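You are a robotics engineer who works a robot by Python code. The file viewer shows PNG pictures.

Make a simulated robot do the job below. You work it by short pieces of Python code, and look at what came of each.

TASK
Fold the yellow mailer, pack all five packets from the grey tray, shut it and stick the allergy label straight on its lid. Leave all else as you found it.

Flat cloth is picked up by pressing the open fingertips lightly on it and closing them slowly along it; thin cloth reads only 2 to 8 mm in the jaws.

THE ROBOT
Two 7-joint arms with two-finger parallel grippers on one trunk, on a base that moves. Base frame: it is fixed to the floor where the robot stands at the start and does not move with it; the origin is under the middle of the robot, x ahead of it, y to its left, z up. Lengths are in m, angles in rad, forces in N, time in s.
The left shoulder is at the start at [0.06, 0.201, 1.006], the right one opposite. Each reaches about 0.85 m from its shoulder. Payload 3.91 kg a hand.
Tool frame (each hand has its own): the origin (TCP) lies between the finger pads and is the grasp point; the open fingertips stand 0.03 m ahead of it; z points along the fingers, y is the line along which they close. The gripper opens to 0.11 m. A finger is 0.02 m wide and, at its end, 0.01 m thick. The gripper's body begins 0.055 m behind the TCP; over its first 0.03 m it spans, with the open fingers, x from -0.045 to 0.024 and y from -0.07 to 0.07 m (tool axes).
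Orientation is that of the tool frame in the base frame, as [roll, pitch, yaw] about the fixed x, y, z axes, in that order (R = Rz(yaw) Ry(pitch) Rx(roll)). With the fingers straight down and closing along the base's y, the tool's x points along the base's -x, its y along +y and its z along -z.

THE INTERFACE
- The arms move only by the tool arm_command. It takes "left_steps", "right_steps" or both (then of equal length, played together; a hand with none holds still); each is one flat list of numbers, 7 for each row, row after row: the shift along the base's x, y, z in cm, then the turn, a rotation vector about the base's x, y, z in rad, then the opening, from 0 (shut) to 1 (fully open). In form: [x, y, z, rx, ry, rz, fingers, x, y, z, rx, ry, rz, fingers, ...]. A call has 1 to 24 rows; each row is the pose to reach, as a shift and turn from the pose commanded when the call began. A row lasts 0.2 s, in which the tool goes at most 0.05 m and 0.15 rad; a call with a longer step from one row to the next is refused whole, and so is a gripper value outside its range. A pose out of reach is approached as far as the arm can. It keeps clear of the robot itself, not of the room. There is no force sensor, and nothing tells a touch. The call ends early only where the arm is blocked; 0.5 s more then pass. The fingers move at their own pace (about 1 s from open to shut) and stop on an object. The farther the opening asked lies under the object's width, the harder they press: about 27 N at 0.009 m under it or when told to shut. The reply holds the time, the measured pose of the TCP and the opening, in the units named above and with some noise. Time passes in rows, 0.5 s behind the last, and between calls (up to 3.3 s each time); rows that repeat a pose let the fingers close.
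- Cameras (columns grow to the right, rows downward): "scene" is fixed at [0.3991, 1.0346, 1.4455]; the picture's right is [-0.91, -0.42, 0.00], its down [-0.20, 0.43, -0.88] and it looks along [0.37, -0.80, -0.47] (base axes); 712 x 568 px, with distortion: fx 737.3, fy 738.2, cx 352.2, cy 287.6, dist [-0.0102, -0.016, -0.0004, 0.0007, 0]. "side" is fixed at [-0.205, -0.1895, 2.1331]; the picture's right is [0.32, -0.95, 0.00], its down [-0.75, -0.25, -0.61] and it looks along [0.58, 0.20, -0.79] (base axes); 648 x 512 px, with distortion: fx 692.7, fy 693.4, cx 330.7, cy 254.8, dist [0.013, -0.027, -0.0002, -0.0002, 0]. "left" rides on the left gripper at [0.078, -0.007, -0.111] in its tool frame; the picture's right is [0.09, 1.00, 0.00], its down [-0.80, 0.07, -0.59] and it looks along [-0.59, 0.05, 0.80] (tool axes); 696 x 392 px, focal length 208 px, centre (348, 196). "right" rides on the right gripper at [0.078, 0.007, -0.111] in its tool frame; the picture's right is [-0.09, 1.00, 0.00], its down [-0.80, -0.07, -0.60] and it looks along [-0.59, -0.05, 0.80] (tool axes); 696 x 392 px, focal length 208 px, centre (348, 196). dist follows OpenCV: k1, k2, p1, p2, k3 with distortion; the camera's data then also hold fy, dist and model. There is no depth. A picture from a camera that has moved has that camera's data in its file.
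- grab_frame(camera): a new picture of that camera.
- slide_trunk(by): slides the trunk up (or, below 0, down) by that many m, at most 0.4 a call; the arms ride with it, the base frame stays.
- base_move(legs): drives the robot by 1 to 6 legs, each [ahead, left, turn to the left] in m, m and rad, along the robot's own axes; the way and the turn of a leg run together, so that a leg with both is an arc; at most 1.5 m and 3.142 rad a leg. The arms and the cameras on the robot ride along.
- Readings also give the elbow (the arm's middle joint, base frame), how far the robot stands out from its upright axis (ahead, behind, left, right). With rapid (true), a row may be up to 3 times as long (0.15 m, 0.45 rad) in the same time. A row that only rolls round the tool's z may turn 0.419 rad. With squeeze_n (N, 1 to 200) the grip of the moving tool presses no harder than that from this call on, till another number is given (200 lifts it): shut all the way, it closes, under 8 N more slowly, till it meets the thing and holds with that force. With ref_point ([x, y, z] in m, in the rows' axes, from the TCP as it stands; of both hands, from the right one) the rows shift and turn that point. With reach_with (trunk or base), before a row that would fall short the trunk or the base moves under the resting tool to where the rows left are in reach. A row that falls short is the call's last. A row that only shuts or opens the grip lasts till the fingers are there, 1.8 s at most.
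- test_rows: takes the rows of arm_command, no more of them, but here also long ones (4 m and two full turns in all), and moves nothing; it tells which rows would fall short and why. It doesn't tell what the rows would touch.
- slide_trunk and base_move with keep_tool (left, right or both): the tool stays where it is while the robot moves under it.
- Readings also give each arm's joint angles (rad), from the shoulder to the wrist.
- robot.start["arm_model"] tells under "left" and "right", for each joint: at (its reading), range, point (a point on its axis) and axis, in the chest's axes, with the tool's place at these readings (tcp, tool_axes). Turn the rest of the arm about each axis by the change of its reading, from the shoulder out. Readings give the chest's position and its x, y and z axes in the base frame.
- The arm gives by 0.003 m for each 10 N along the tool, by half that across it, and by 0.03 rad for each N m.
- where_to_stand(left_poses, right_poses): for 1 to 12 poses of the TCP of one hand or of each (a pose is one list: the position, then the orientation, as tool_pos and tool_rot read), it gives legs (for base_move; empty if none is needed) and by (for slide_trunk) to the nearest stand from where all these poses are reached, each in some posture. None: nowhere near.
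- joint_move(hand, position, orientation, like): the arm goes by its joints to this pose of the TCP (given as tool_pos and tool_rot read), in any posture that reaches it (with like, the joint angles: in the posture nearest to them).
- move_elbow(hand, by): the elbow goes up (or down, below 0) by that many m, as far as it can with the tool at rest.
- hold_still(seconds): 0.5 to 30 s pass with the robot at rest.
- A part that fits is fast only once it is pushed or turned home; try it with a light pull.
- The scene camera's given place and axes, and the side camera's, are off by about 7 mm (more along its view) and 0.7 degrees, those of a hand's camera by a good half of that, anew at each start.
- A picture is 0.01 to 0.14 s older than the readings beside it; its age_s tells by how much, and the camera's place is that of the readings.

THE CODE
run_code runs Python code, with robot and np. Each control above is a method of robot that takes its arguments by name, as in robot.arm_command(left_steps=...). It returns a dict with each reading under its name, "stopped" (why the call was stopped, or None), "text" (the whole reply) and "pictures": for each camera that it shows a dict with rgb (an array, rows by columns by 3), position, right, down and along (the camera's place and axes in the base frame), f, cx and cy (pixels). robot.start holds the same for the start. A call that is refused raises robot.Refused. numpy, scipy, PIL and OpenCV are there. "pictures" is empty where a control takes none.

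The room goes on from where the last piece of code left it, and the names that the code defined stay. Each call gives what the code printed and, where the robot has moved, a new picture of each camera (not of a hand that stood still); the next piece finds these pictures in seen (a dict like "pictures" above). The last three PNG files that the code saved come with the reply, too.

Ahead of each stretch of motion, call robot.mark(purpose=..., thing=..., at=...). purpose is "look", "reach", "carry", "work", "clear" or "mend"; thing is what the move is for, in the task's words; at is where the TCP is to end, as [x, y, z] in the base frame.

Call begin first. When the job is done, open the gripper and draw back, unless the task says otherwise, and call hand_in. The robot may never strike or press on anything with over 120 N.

Request:
begin()

```text
The code runs in /workdir/runs/start0.
t: 0.0
left_tool_pos: [0.3281, 0.4801, 1.1032]
left_tool_rot: [3.142, -0.003, -3.141]
left_opening: 0.11
left_joint angles: [0.445, 0.0, -0.087, 1.436, -0.3, 1.524, -0.546]
left_elbow: [0.0594, 0.3168, 1.3234]
right_tool_pos: [0.3574, -0.4477, 1.0938]
right_tool_rot: [3.141, -0.002, 3.141]
right_opening: 0.11
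right_joint angles: [0.445, 0.037, 0.031, 1.463, -0.321, 1.501, -0.414]
right_elbow: [0.0711, -0.3221, 1.3224]
trunk travel left (down, up): [-0.45, 0.14]
robot x, y, heading: [-0.0051, -0.0005, 0.0]
stands out: [0.406, 0.287, 0.549, 0.517]
chest position: [0.0004, -0.0006, 1.0058]
chest axes: [[1.0, 0.0, -0.001], [0.0, 1.0, 0.0], [0.001, 0.0, 1.0]]
at 0 s; pictures: scene, right, left, side
```

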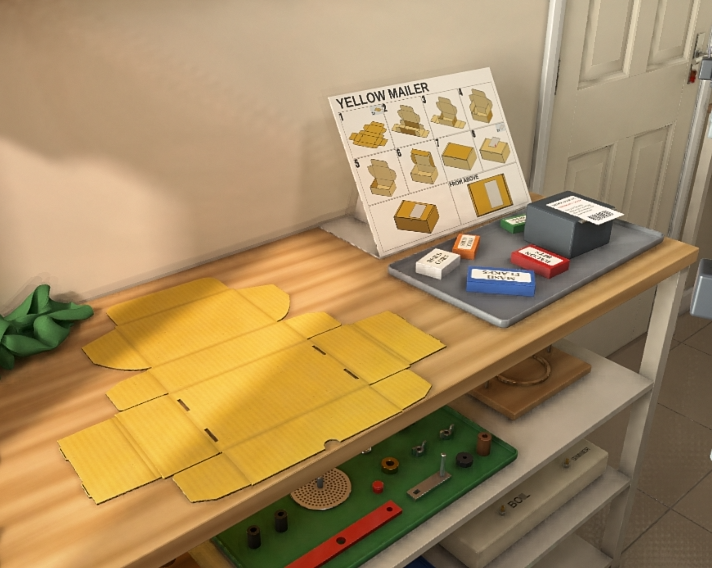

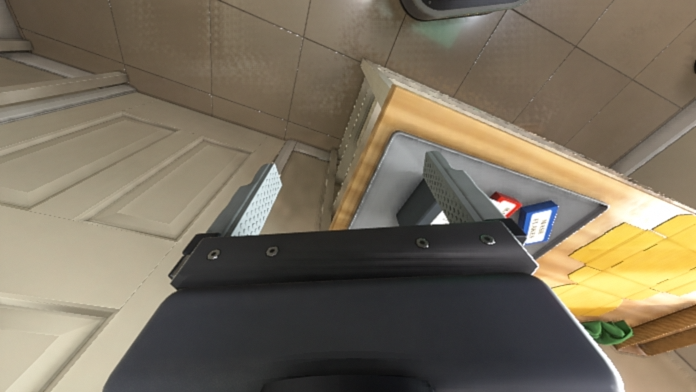

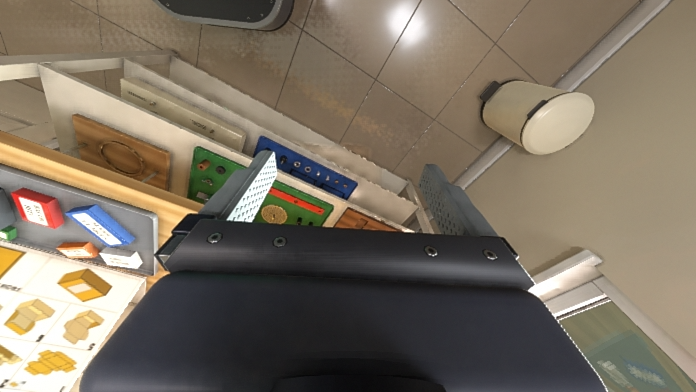

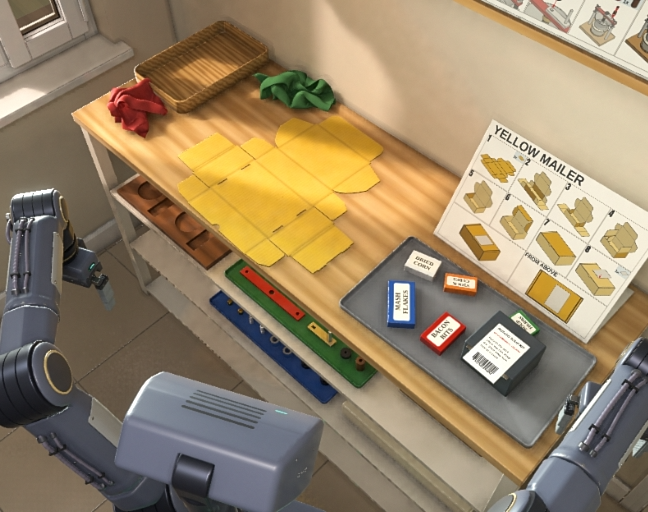

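```python
import os, cv2
from PIL import Image
print(robot.start.keys())
print([m for m in dir(robot) if not m.startswith('_')])
for k,v in robot.start['pictures'].items():
    print(k,{a:(b if a!='rgb' else b.shape) for a,b in v.items()})
print(robot.start['arm_model'])
def crop(img,x0,y0,x1,y1,s,name):
    im=Image.fromarray(img[y0:y1,x0:x1]).resize((int((x1-x0)*s),int((y1-y0)*s)),Image.LANCZOS)
    im.save(name)
P=robot.start['pictures']
crop(P['scene']['rgb'],320,55,550,265,5,'a.png')
crop(P['side']['rgb'],425,110,648,350,5,'b.png')
crop(P['scene']['rgb'],40,260,460,520,3,'c.png')
```

```text
dict_keys(['stopped', 'text', 't', 'left_tool_pos', 'left_tool_rot', 'left_opening', 'left_joint angles', 'left_elbow', 'right_tool_pos', 'right_tool_rot', 'right_opening', 'right_joint angles', 'right_elbow', 'trunk travel left (down, up)', 'robot x, y, heading', 'stands out', 'chest position', 'chest axes', 'pictures', 'arm_model'])
['Refused', 'start']
scene {'position': array([0.3991, 1.0346, 1.4455]), 'right': array([-0.909 , -0.4168,  0.    ]), 'down': array([-0.1976,  0.4311, -0.8804]), 'along': array([ 0.3669, -0.8003, -0.4743]), 'f': 737.3, 'cx': 352.2, 'cy': 287.6, 'fy': 738.2, 'dist': array([-0.0102, -0.016 , -0.0004,  0.0007,  0.    ]), 'model': 'radial', 'age_s': 0.091, 'rgb': (568, 712, 3)}
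right {'position': array([ 0.2791, -0.4402,  1.2042]), 'right': array([ 0.0865,  0.9962, -0.0023]), 'down': array([ 0.8016, -0.0681,  0.594 ]), 'along': array([ 0.5916, -0.0532, -0.8045]), 'f': 208.1, 'cx': 348.0, 'cy': 196.0, 'age_s': 0.108, 'rgb': (392, 696, 3)}
left {'position': array([0.2484, 0.4717, 1.2148]), 'right': array([-0.0876,  0.9961, -0.0013]), 'down': array([0.802 , 0.0713, 0.5931]), 'along': array([ 0.5909,  0.0508, -0.8052]), 'f': 208.1, 'cx': 348.0, 'cy': 196.0, 'age_s': 0.117, 'rgb': (392, 696, 3)}
side {'position': array([-0.205 , -0.1895,  2.1331]), 'right': array([ 0.3204, -0.9473,  0.    ]), 'down': array([-0.748 , -0.253 , -0.6136]), 'along': array([ 0.5813,  0.1966, -0.7896]), 'f': 692.7, 'cx': 330.7, 'cy': 254.8, 'fy': 693.4, 'dist': array([ 0.013 , -0.027 , -0.0002, -0.0002,  0.    ]), 'model': 'radial', 'age_s': 0.128, 'rgb': (512, 648, 3)}
{'left': {'at': [0.44558, -0.00017, -0.08744, 1.4371, -0.3002, 1.52367, -0.54611], 'range': [[-2.25147, 2.25147], [-1.46608, 2.05949], [-2.56563, 2.56563], [0.03491, 2.6529], [-2.86234, 2.86234], [-2.00713, 2.00713], [-3.00197, 3.00197]], 'point': [[0.0591, 0.1462, -0.1509], [0.059, 0.2014, 0.0003], [0.0589, 0.2361, 0.0955], [0.0586, 0.3172, 0.3178], [0.1438, 0.369, 0.3132], [0.3249, 0.4791, 0.3033], [0.325, 0.4791, 0.2333]], 'axis': [[-0.0009, 0.3429, 0.9394], [-0.4307, 0.8477, -0.3098], [0.0011, -0.3428, -0.9394], [-0.5079, 0.809, -0.2958], [-0.8536, -0.5189, 0.0464], [-0.5195, 0.8545, -0.0005], [-0.0009, 0.0, 1.0]], 'slides': [False, False, False, False, False, False, False], 'tcp': [0.3251, 0.4791, 0.0983], 'tool_axes': [[-1.0, 0.0, -0.0009], [0.0, 1.0, 0.0], [0.0009, 0.0, -1.0]]}, 'right': {'at': [0.44558, 0.03595, 0.03211, 1.46311, -0.32132, 1.50063, -0.41399], 'range': [[-2.25147, 2.25147], [-1.46608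, 2.05949], [-2.56563, 2.56563], [0.03491, 2.6529], [-2.86234, 2.86234], [-2.00713, 2.00713], [-3.00197, 3.00197]], 'point': [[0.0591, -0.1463, -0.1509], [0.059, -0.2014, 0.0003], [0.0622, -0.2377, 0.0949], [0.0696, -0.3222, 0.3158], [0.1608, -0.3623, 0.3089], [0.3546, -0.4474, 0.2942], [0.3547, -0.4474, 0.2242]], 'axis': [[0.0009, 0.3429, -0.9394], [0.4307, 0.8476, 0.3099], [0.0314, -0.3573, 0.9335], [0.4016, 0.8597, 0.3155], [0.9134, -0.4013, -0.0692], [0.4023, 0.9155, 0.0004], [0.001, 0.0, -1.0]], 'slides': [False, False, False, False, False, False, False], 'tcp': [0.3548, -0.4474, 0.0892], 'tool_axes': [[-1.0, 0.0, -0.001], [0.0, 1.0, 0.0], [0.001, 0.0, -1.0]]}}
at 0 s; pictures: a.png, b.png, c.png
```

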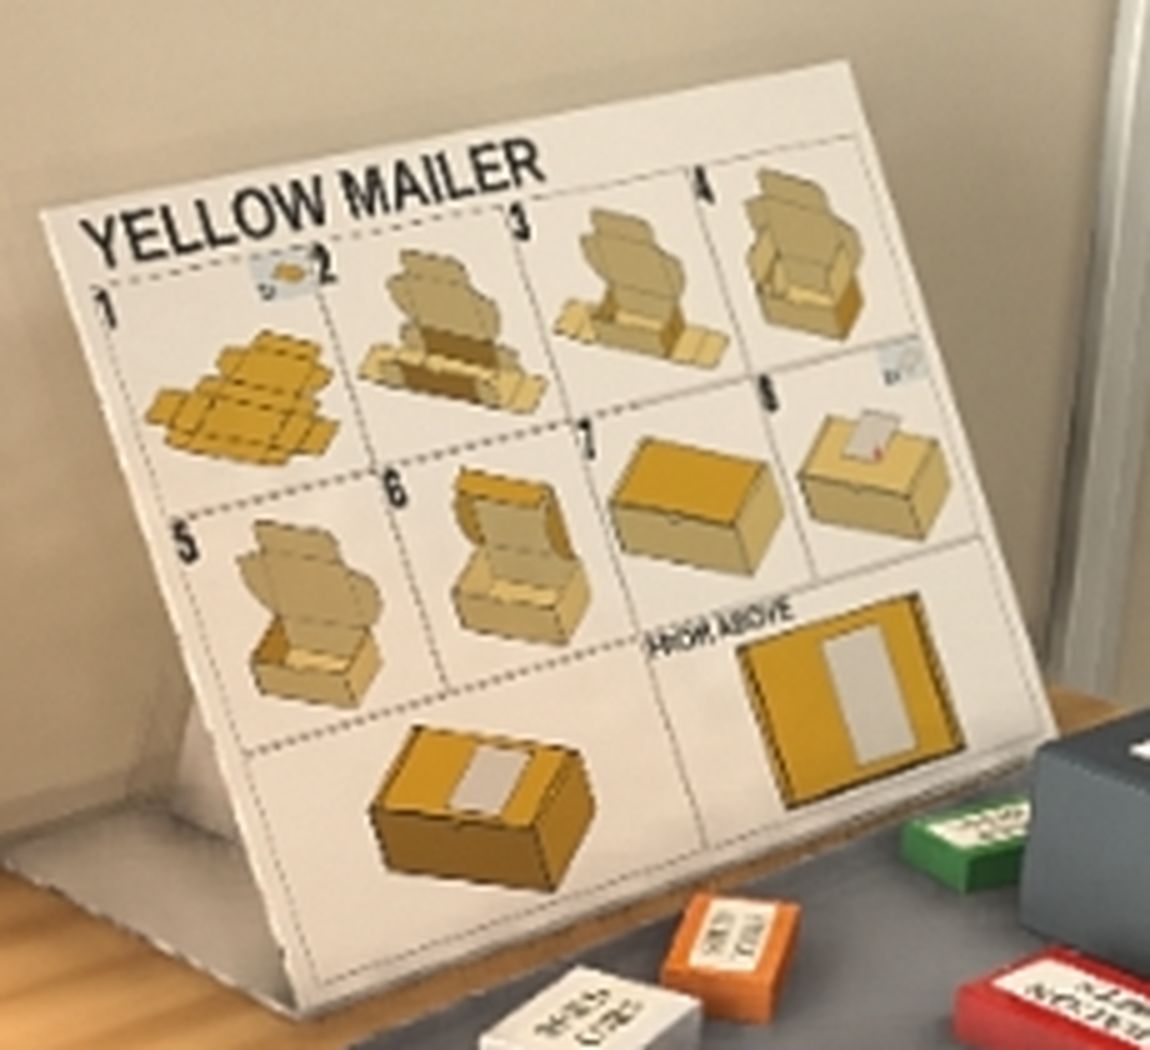

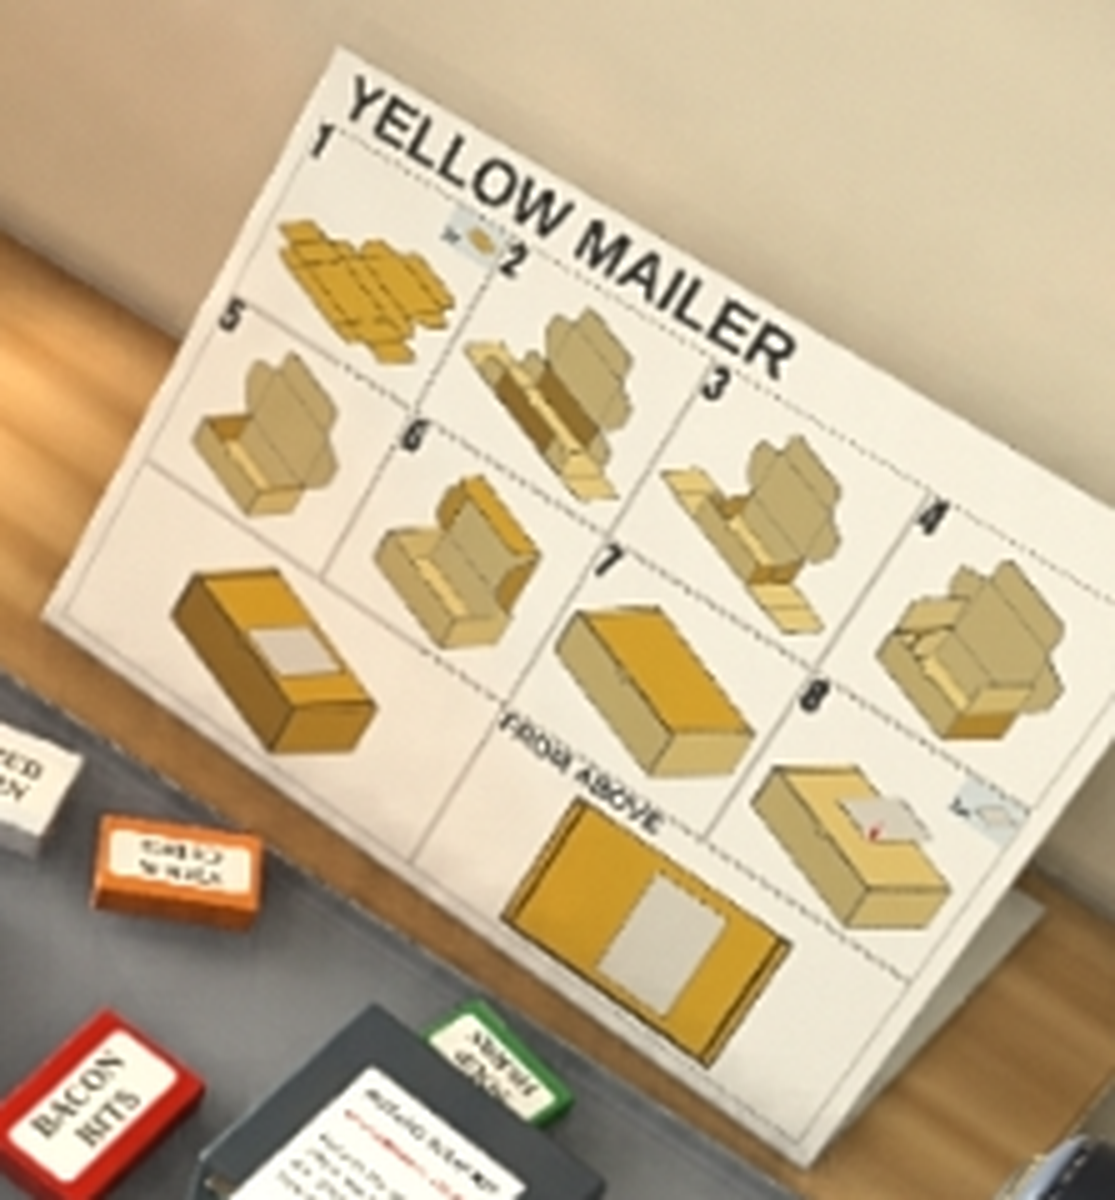

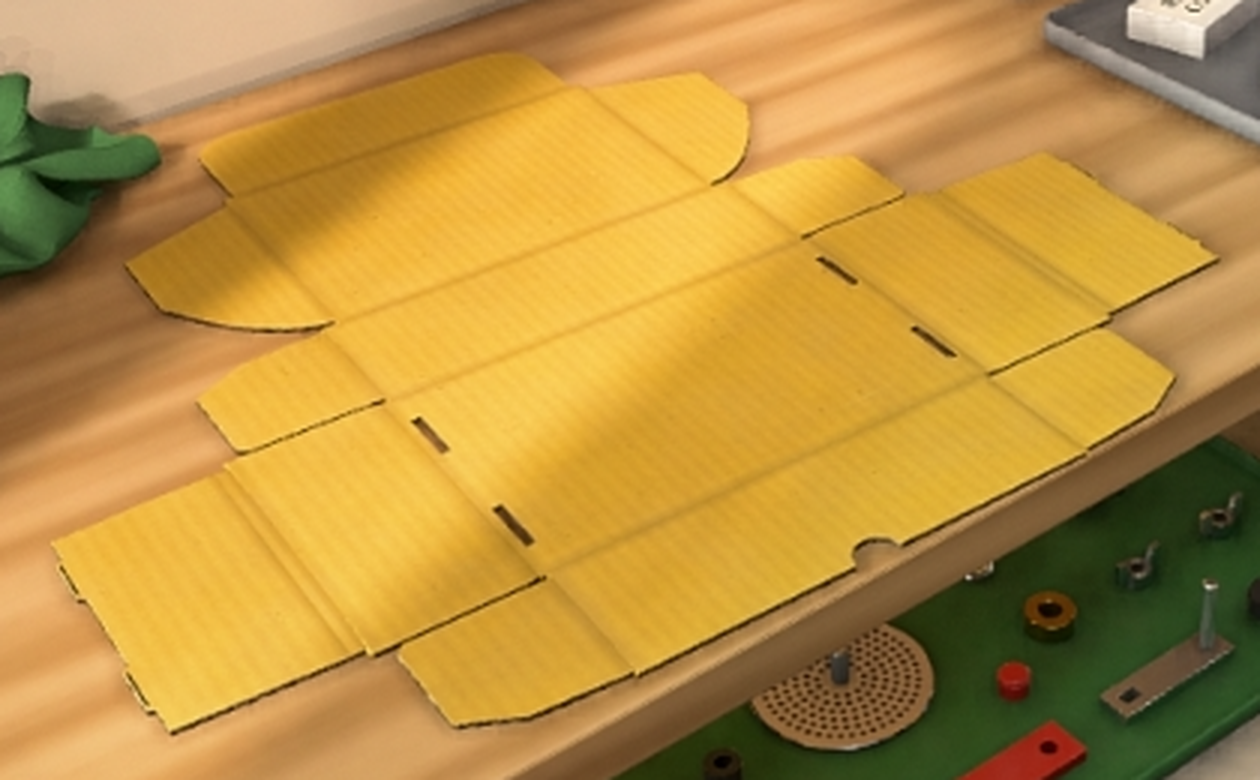

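```python
def grab(cam,n=1):
    acc=None
    for i in range(n):
        r=robot.grab_frame(camera=cam)
        p=r['pictures'][cam]
        acc=p['rgb'].astype(float) if acc is None else acc+p['rgb']
    p=dict(p); p['rgb']=np.clip(acc/n+0.5,0,255).astype(np.uint8)
    return p
r=robot.grab_frame(camera='side'); print(r['text'], r.keys())
S0=grab('scene',6); D0=grab('side',6)
def gcrop(img,x0,y0,x1,y1,s,name,step=20):
    im=Image.fromarray(img[y0:y1,x0:x1]).resize((int((x1-x0)*s),int((y1-y0)*s)),Image.BICUBIC)
    a=np.array(im).copy()
    for x in range((x0//step+1)*step,x1,step):
        X=int((x-x0+0.5)*s); cv2.line(a,(X,0),(X,8),(255,0,0),1); cv2.putText(a,str(x),(X-12,20),0,0.4,(255,0,0),1)
    for y in range((y0//step+1)*step,y1,step):
        Y=int((y-y0+0.5)*s); cv2.line(a,(0,Y),(8,Y),(255,0,0),1); cv2.putText(a,str(y),(10,Y+4),0,0.4,(255,0,0),1)
    Image.fromarray(a).save(name)
gcrop(D0['rgb'],165,100,395,285,6,'a.png')
gcrop(D0['rgb'],330,225,610,455,5,'b.png')
gcrop(S0['rgb'],380,175,680,335,5,'c.png')
```

```text
taken dict_keys(['stopped', 'text', 'taken', 'pictures'])
at 0 s; pictures: a.png, b.png, c.png
```

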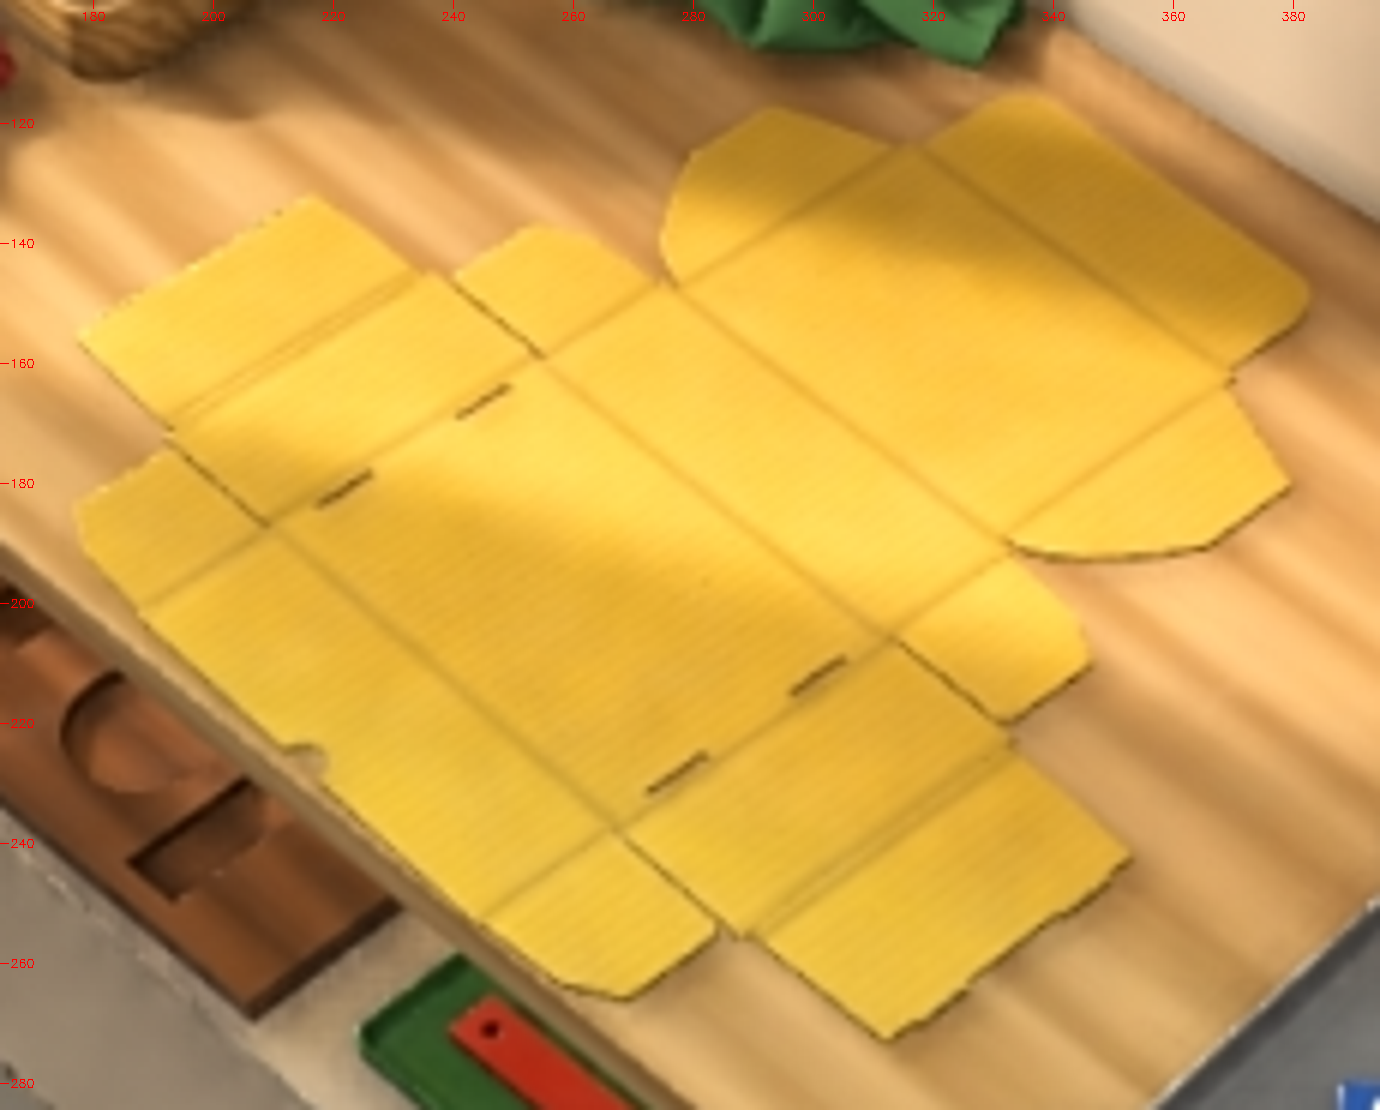

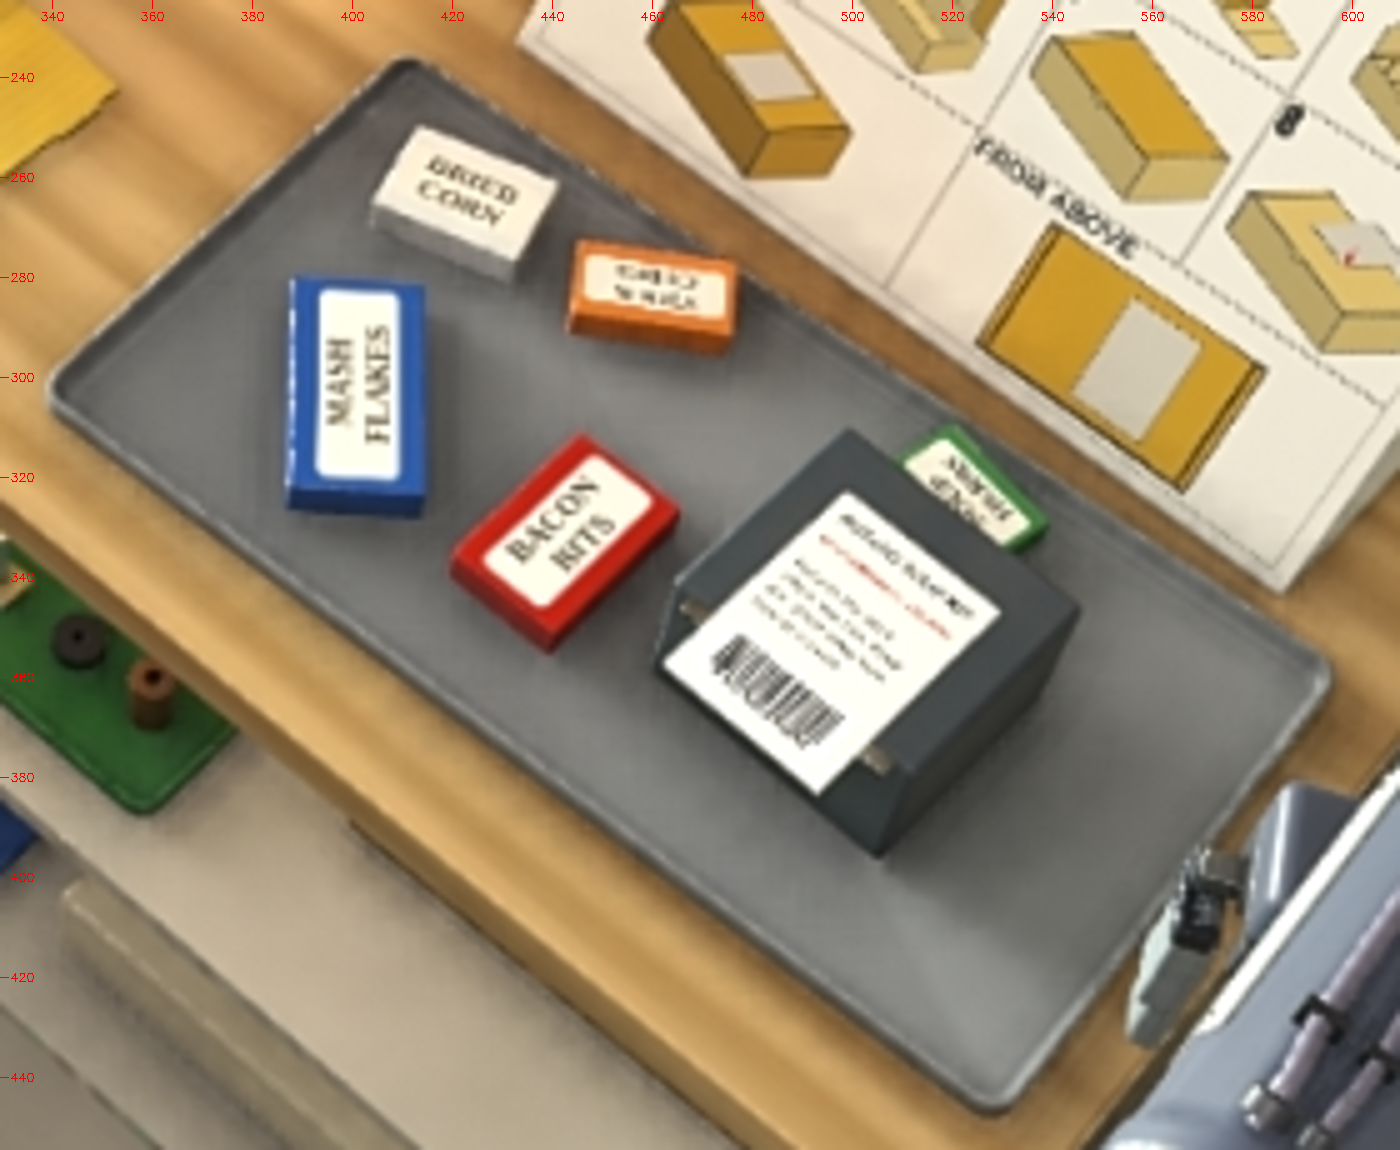

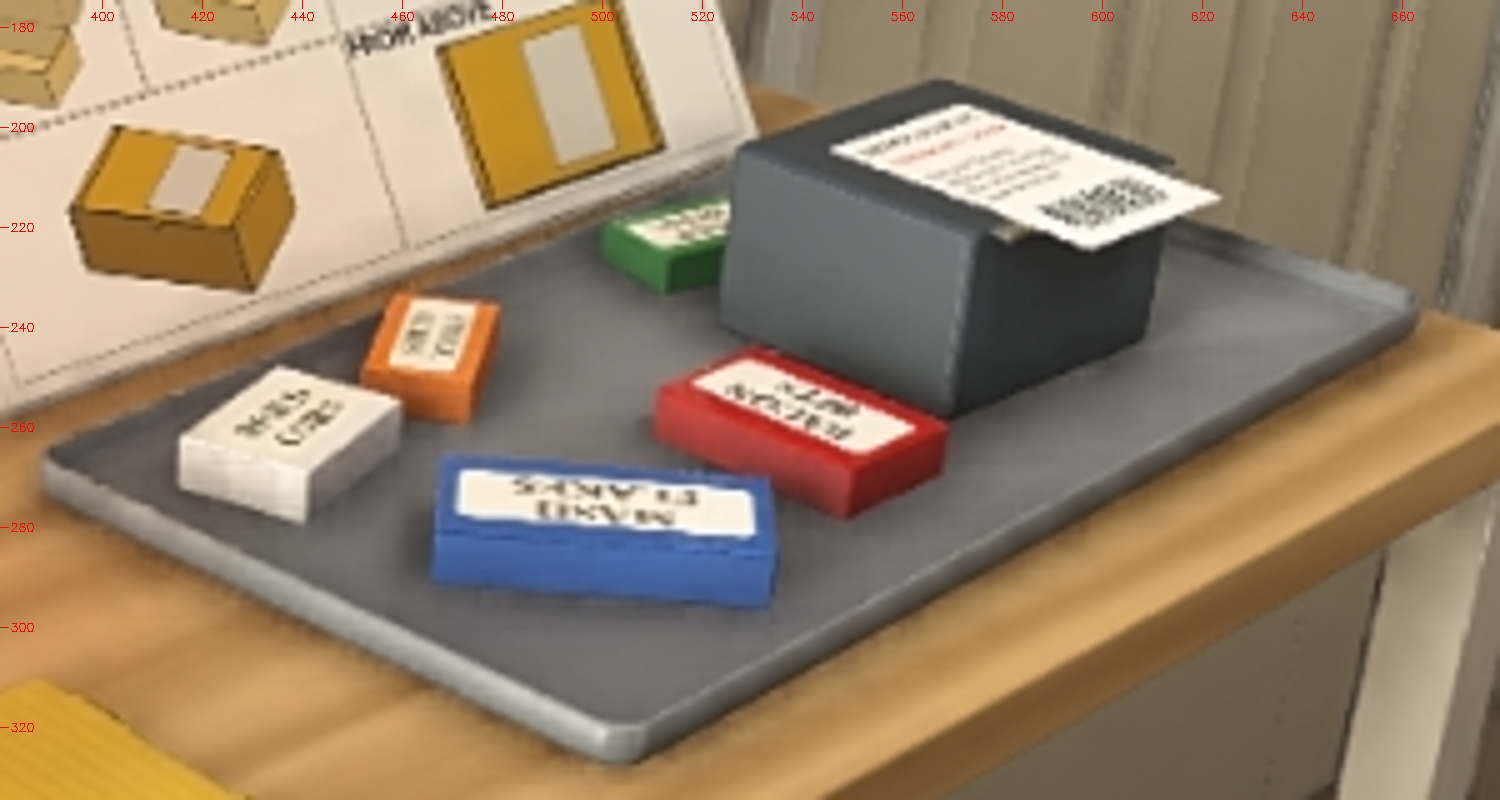

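```python
gcrop(S0['rgb'],45,330,265,515,6,'a.png')
gcrop(S0['rgb'],240,270,460,455,6,'b.png')
gcrop(S0['rgb'],70,265,310,400,6,'c.png')
```

```text
at 0 s; pictures: a.png, b.png, c.png
```

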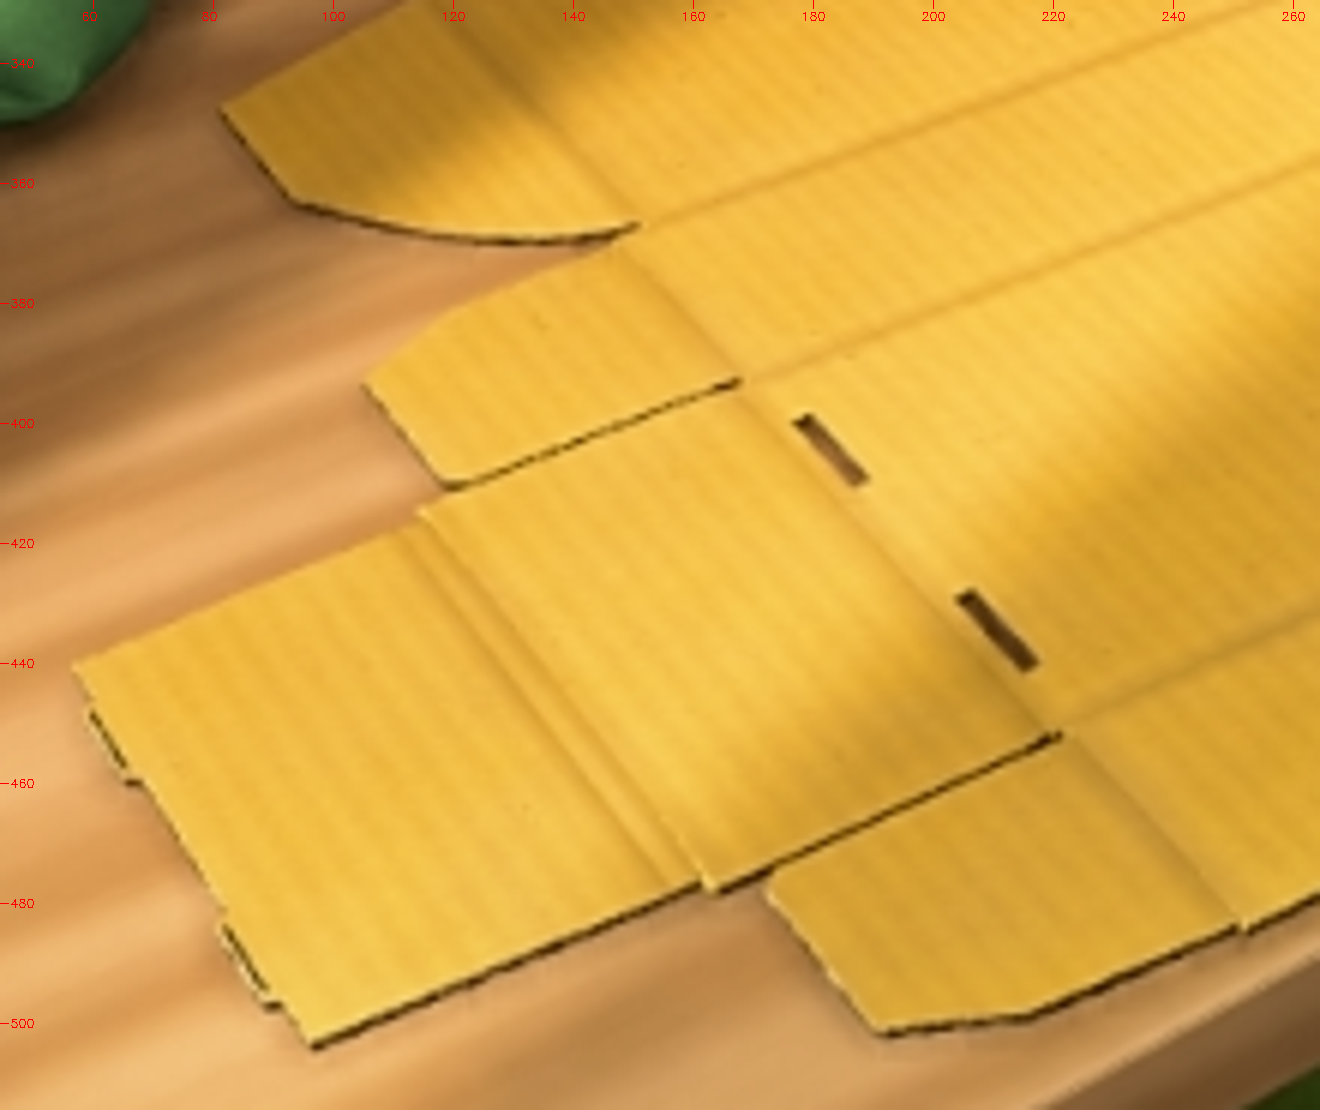

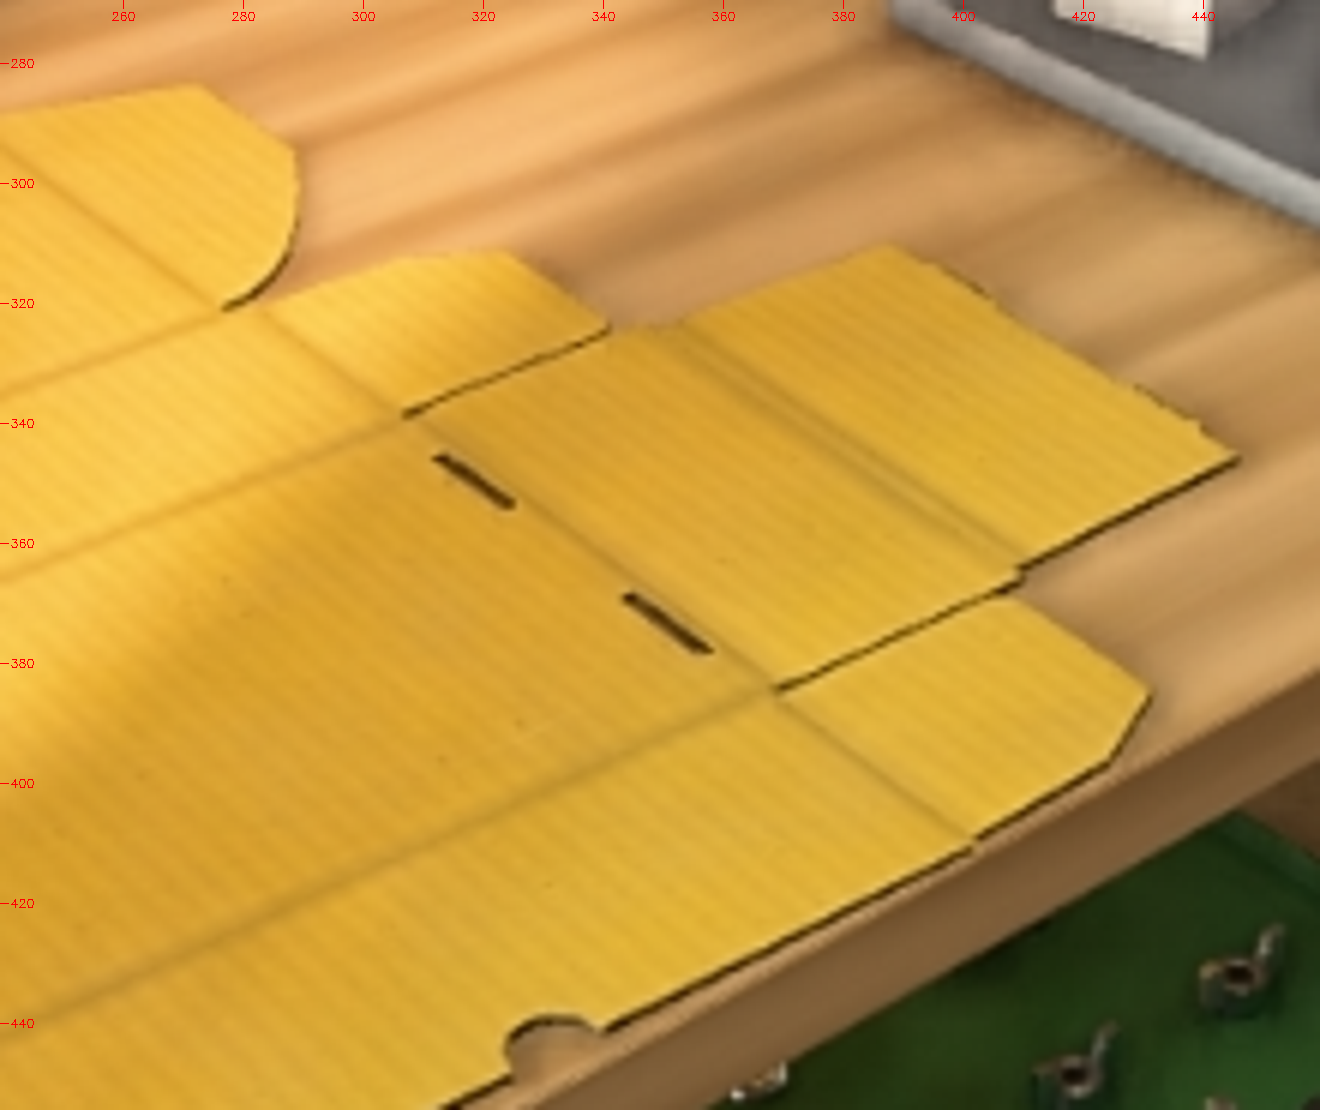

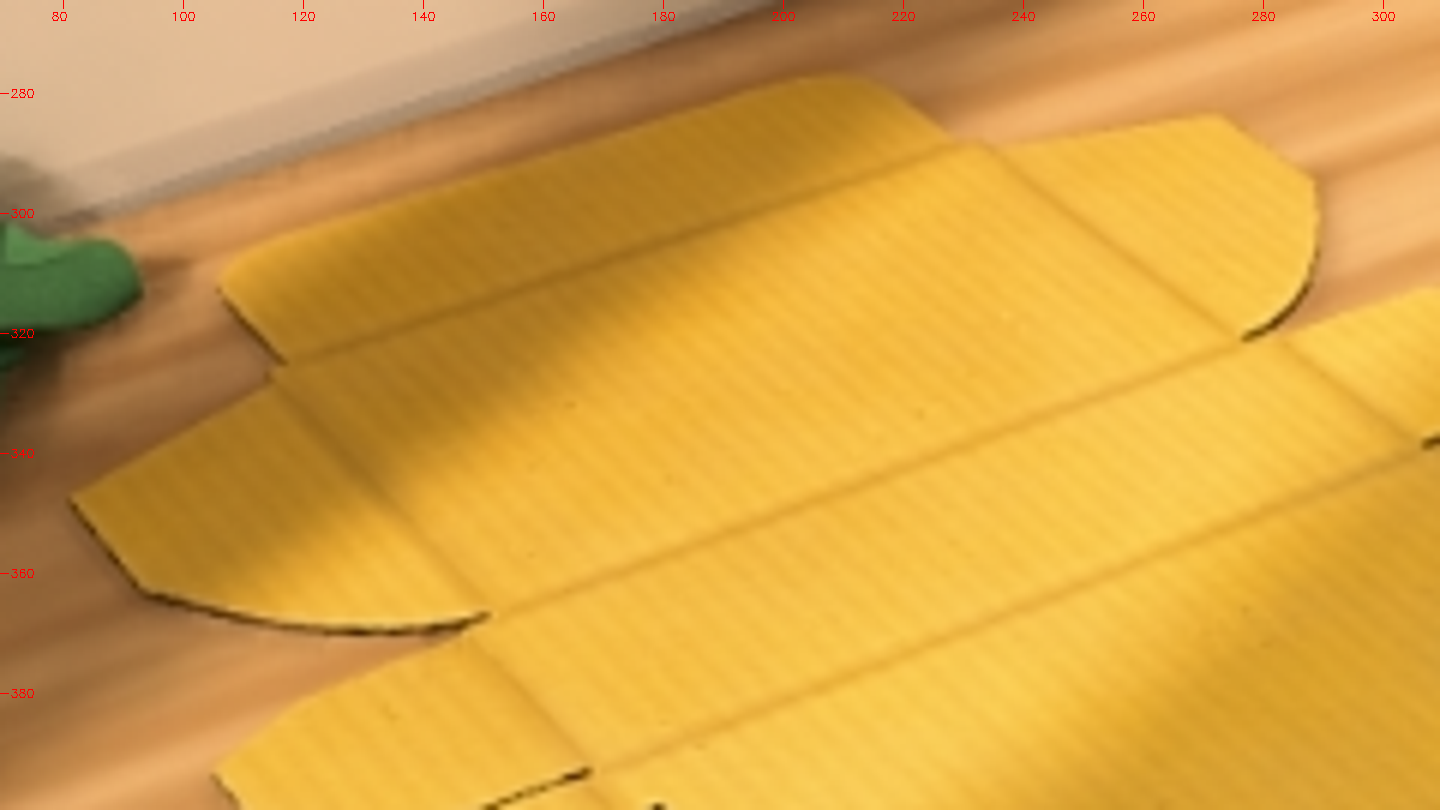

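```python
from scipy.spatial.transform import Rotation as Rot
from scipy.optimize import least_squares
np.set_printoptions(precision=4,suppress=True,linewidth=160)
def camR(c):
    R=np.array([c['right'],c['down'],c['along']],float)
    U,_,Vt=np.linalg.svd(R); return U@Vt
def camK(c): return np.array([[c['f'],0,c['cx']],[0,c.get('fy',c['f']),c['cy']],[0,0,1.]])
def camD(c): return np.array(c.get('dist',np.zeros(5)),float)
def ray(c,uv):
    n=cv2.undistortPoints(np.array([[uv]],float),camK(c),camD(c))[0,0]
    d=camR(c).T@np.array([n[0],n[1],1.]); return np.array(c['position'],float),d/np.linalg.norm(d)
def proj(c,X):
    X=np.atleast_2d(np.array(X,float)); Y=(X-c['position'])@camR(c).T
    uv,_=cv2.projectPoints(Y,np.zeros(3),np.zeros(3),camK(c),camD(c)); return uv[:,0]
def onz(c,uv,z):
    o,d=ray(c,uv); return o+d*(z-o[2])/d[2]
def tri(obs):
    A=np.zeros((3,3));b=np.zeros(3);rs=[ray(c,uv) for c,uv in obs]
    for o,d in rs:
        M=np.eye(3)-np.outer(d,d);A+=M;b+=M@o
    X=np.linalg.solve(A,b)
    return X,[np.linalg.norm(np.cross(X-o,d)) for o,d in rs]
def uc(x0,y0,s): return lambda X,Y:(x0+(X+0.5)/s-0.5,y0+(Y+0.5)/s-0.5)
sa=uc(45,330,6);sb=uc(240,270,6);sc=uc(70,265,6);da=uc(165,100,6)
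db=uc(330,225,5); se=uc(380,175,5)
pts={
'Lin_back':(sa(73,665),da(313,195)),
'Lin_front':(sa(313,1043),da(78,340)),
'Rin_back':(sb(890,243),da(1132,855)),
'Rin_front':(sb(1240,456),da(887,1036)),
'slotLB':(sa(831,450),da(484,401)),
'slotLF':(sa(997,630),da(345,489)),
'slotRB':(sb(474,481),da(818,676)),
'slotRF':(sb(667,623),da(678,773)),
'baseLB':(sa(741,381),da(545,358)),
'baseLF':(sa(1061,735),da(270,526)),
'baseRB':(sb(403,414),da(888,636)),
'baseRF':(sb(774,690),da(620,833)),
'lidLB':(sa(640,224),da(680,288)),
'lidRB':(sb(222,308),da(1005,542)),
'dustL':(sc(70,498),da(773,107)),
'dustR':(sc(1217,116),da(1291,486)),
'dustL2':(sc(143,590),da(692,153)),
'dustR2':(sc(1314,180),da(1211,544)),
'tuckL':(sc(287,362),da(922,146)),
'tuckR':(sc(957,141),da(1228,372)),
'earLF':(sa(880,1030),da(74,510)),
'earRF':(sb(1152,692),da(630,996)),
'earLBb':(sa(448,484),da(455,274)),
'earRBb':(sb(611,326),da(1008,722)),
'frontL':(sa(1245,929),da(138,615)),
'frontR':(sb(973,847),da(480,924)),
'label_tl':(se(829,149),db(846,490)),
'label_tr':(se(962,104),db(1002,612)),
'label_bl':(se(1088,250),db(662,663)),
'label_br':(se(1223,197),db(819,796)),
}
for k,(a,b) in pts.items():
    X,e=tri([(S0,a),(D0,b)]);print(k,X,np.array(e))
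```

```text
Lin_back [1.0212 0.5492 0.8616] [0.0054 0.0054]
Lin_front [0.906  0.6091 0.8596] [0.0053 0.0053]
Rin_back [0.7754 0.0883 0.8623] [0.0064 0.0064]
Rin_front [0.6594 0.1497 0.8635] [0.0077 0.0077]
slotLB [0.9247 0.4259 0.8622] [0.0063 0.0063]
slotLF [0.8578 0.4612 0.8622] [0.0063 0.0063]
slotRB [0.8234 0.2368 0.8623] [0.0063 0.0063]
slotRF [0.7563 0.2718 0.8629] [0.0069 0.0069]
baseLB [0.9591 0.412  0.8604] [0.006 0.006]
baseLF [0.8284 0.4823 0.8619] [0.0064 0.0064]
baseRB [0.8531 0.2171 0.8623] [0.0063 0.0063]
baseRF [0.7236 0.2834 0.8605] [0.0057 0.0057]
lidLB [1.0181 0.3722 0.8607] [0.0061 0.0061]
lidRB [0.9204 0.189  0.8604] [0.0057 0.0057]
dustL [1.143  0.375  0.8605] [0.0058 0.0058]
dustR [0.9887 0.0847 0.8605] [0.0064 0.0064]
dustL2 [1.1001 0.3983 0.861 ] [0.0069 0.0069]
dustR2 [0.9451 0.1069 0.861 ] [0.0066 0.0066]
tuckL [1.1387 0.3016 0.8607] [0.0065 0.0065]
tuckR [1.046  0.1294 0.8607] [0.0055 0.0055]
earLF [0.8123 0.5645 0.8617] [0.0052 0.0052]
earRF [0.6471 0.2494 0.8621] [0.0075 0.0075]
earLBb [0.9937 0.4689 0.861 ] [0.0065 0.0065]
earRBb [0.8251 0.1561 0.8616] [0.0066 0.0066]
frontL [0.7667 0.5134 0.8612] [0.0059 0.0059]
frontR [0.6628 0.3178 0.8609] [0.0065 0.0065]
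label_tl [ 0.6101 -0.2699  0.9391] [0.0069 0.0069]
label_tr [ 0.5738 -0.3382  0.9386] [0.007 0.007]
label_bl [ 0.5092 -0.216   0.9378] [0.0067 0.0067]
label_br [ 0.472  -0.2845  0.9379] [0.0064 0.0064]
at 0 s; pictures: none, as the robot has not moved
```

```python
P3={k:tri([(S0,a),(D0,b)])[0] for k,(a,b) in pts.items()}
C0=np.mean([P3[k] for k in['baseLB','baseLF','baseRB','baseRF']],0)
v=(P3['Lin_back']+P3['Lin_front']-P3['Rin_back']-P3['Rin_front'])
TH=np.arctan2(v[1],v[0])-np.pi/2
print(C0,TH,np.degrees(TH))
Rz=lambda t:Rot.from_euler('z',t).as_matrix()
toT=lambda X:Rz(TH).T@(np.array(X)-C0)
for k in P3: print(k,toT(P3[k]))
# top-down rectified views
def rect(c,z,x0,x1,y0,y1,res):
    xs=np.arange(x1,x0,-res);ys=np.arange(y1,y0,-res)
    G=np.stack(np.meshgrid(xs,ys,indexing='ij'),-1)
    W=np.concatenate([G,np.zeros(G.shape[:2]+(1,))+z],-1).reshape(-1,3)@Rz(TH).T+C0
    uv=proj(c,W).reshape(G.shape).astype(np.float32)
    im=cv2.remap(c['rgb'],uv[...,0],uv[...,1],cv2.INTER_CUBIC)
    st=0.05 if res>0.0004 else 0.02
    for x in np.arange(np.ceil(x0/st)*st,x1,st):
        r=int((x1-x)/res);cv2.line(im,(0,r),(10,r),(255,0,0),1);cv2.putText(im,'%.2f'%x,(12,r+4),0,0.4,(255,0,0),1)
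    for y in np.arange(np.ceil(y0/st)*st,y1,st):
        r=int((y1-y)/res);cv2.line(im,(r,0),(r,10),(255,0,0),1);cv2.putText(im,'%.2f'%y,(r-16,22),0,0.4,(255,0,0),1)
    return im
Image.fromarray(rect(D0,0,-0.25,0.5,-1.0,0.7,0.001)).save('a.png')
Image.fromarray(rect(S0,0,-0.25,0.45,-0.35,0.35,0.0006)).save('b.png')
L0=P['left'];R0=P['right']
for uv in [(225,30),(280,28),(160,10)]:
    print([onz(L0,uv,z) for z in (0.05,0.25)])
crop(L0['rgb'],150,0,550,260,3.5,'c.png')
```

```text
[0.8411 0.3487 0.8613] -0.49124228036501627 -28.14610938329774
Lin_back [0.0643 0.2618 0.0003]
Lin_front [-0.0656  0.2603 -0.0017]
Rin_back [ 0.065  -0.2606  0.001 ]
Rin_front [-0.0663 -0.2611  0.0023]
slotLB [0.0373 0.1075 0.0009]
slotLF [-0.0383  0.1071  0.001 ]
slotRB [ 0.0373 -0.107   0.0011]
slotRF [-0.0384 -0.1078  0.0017]
baseLB [ 0.0743  0.1115 -0.0009]
baseLF [-0.0742  0.1119  0.0006]
baseRB [ 0.0727 -0.1104  0.001 ]
baseRF [-0.0728 -0.113  -0.0008]
lidLB [ 0.145   0.1042 -0.0006]
lidRB [ 0.1453 -0.1034 -0.0009]
dustL [ 0.2538  0.1657 -0.0007]
dustR [ 0.2546 -0.1631 -0.0008]
dustL2 [ 0.205   0.1659 -0.0003]
dustR2 [ 0.2058 -0.1641 -0.0002]
tuckL [ 0.2846  0.0988 -0.0006]
tuckR [ 0.2842 -0.0967 -0.0005]
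earLF [-0.1272  0.1767  0.0004]
earRF [-0.1242 -0.179   0.0009]
earLBb [ 0.0779  0.178  -0.0002]
earRBb [ 0.0768 -0.1773  0.0003]
frontL [-0.1433  0.1101 -0.0001]
frontR [-0.1426 -0.1113 -0.0004]
label_tl [ 0.0882 -0.6544  0.0778]
label_tr [ 0.0884 -0.7318  0.0773]
label_bl [-0.0263 -0.6544  0.0765]
label_br [-0.0267 -0.7324  0.0766]
[array([ 0.251 , -0.0707,  0.05  ]), array([0.2506, 0.0225, 0.25  ])]
[array([0.223 , 0.1702, 0.05  ]), array([0.2274, 0.222 , 0.25  ])]
[array([ 0.2075, -0.3253,  0.05  ]), array([ 0.2145, -0.1885,  0.25  ])]
at 0 s; pictures: a.png, b.png, c.png
```

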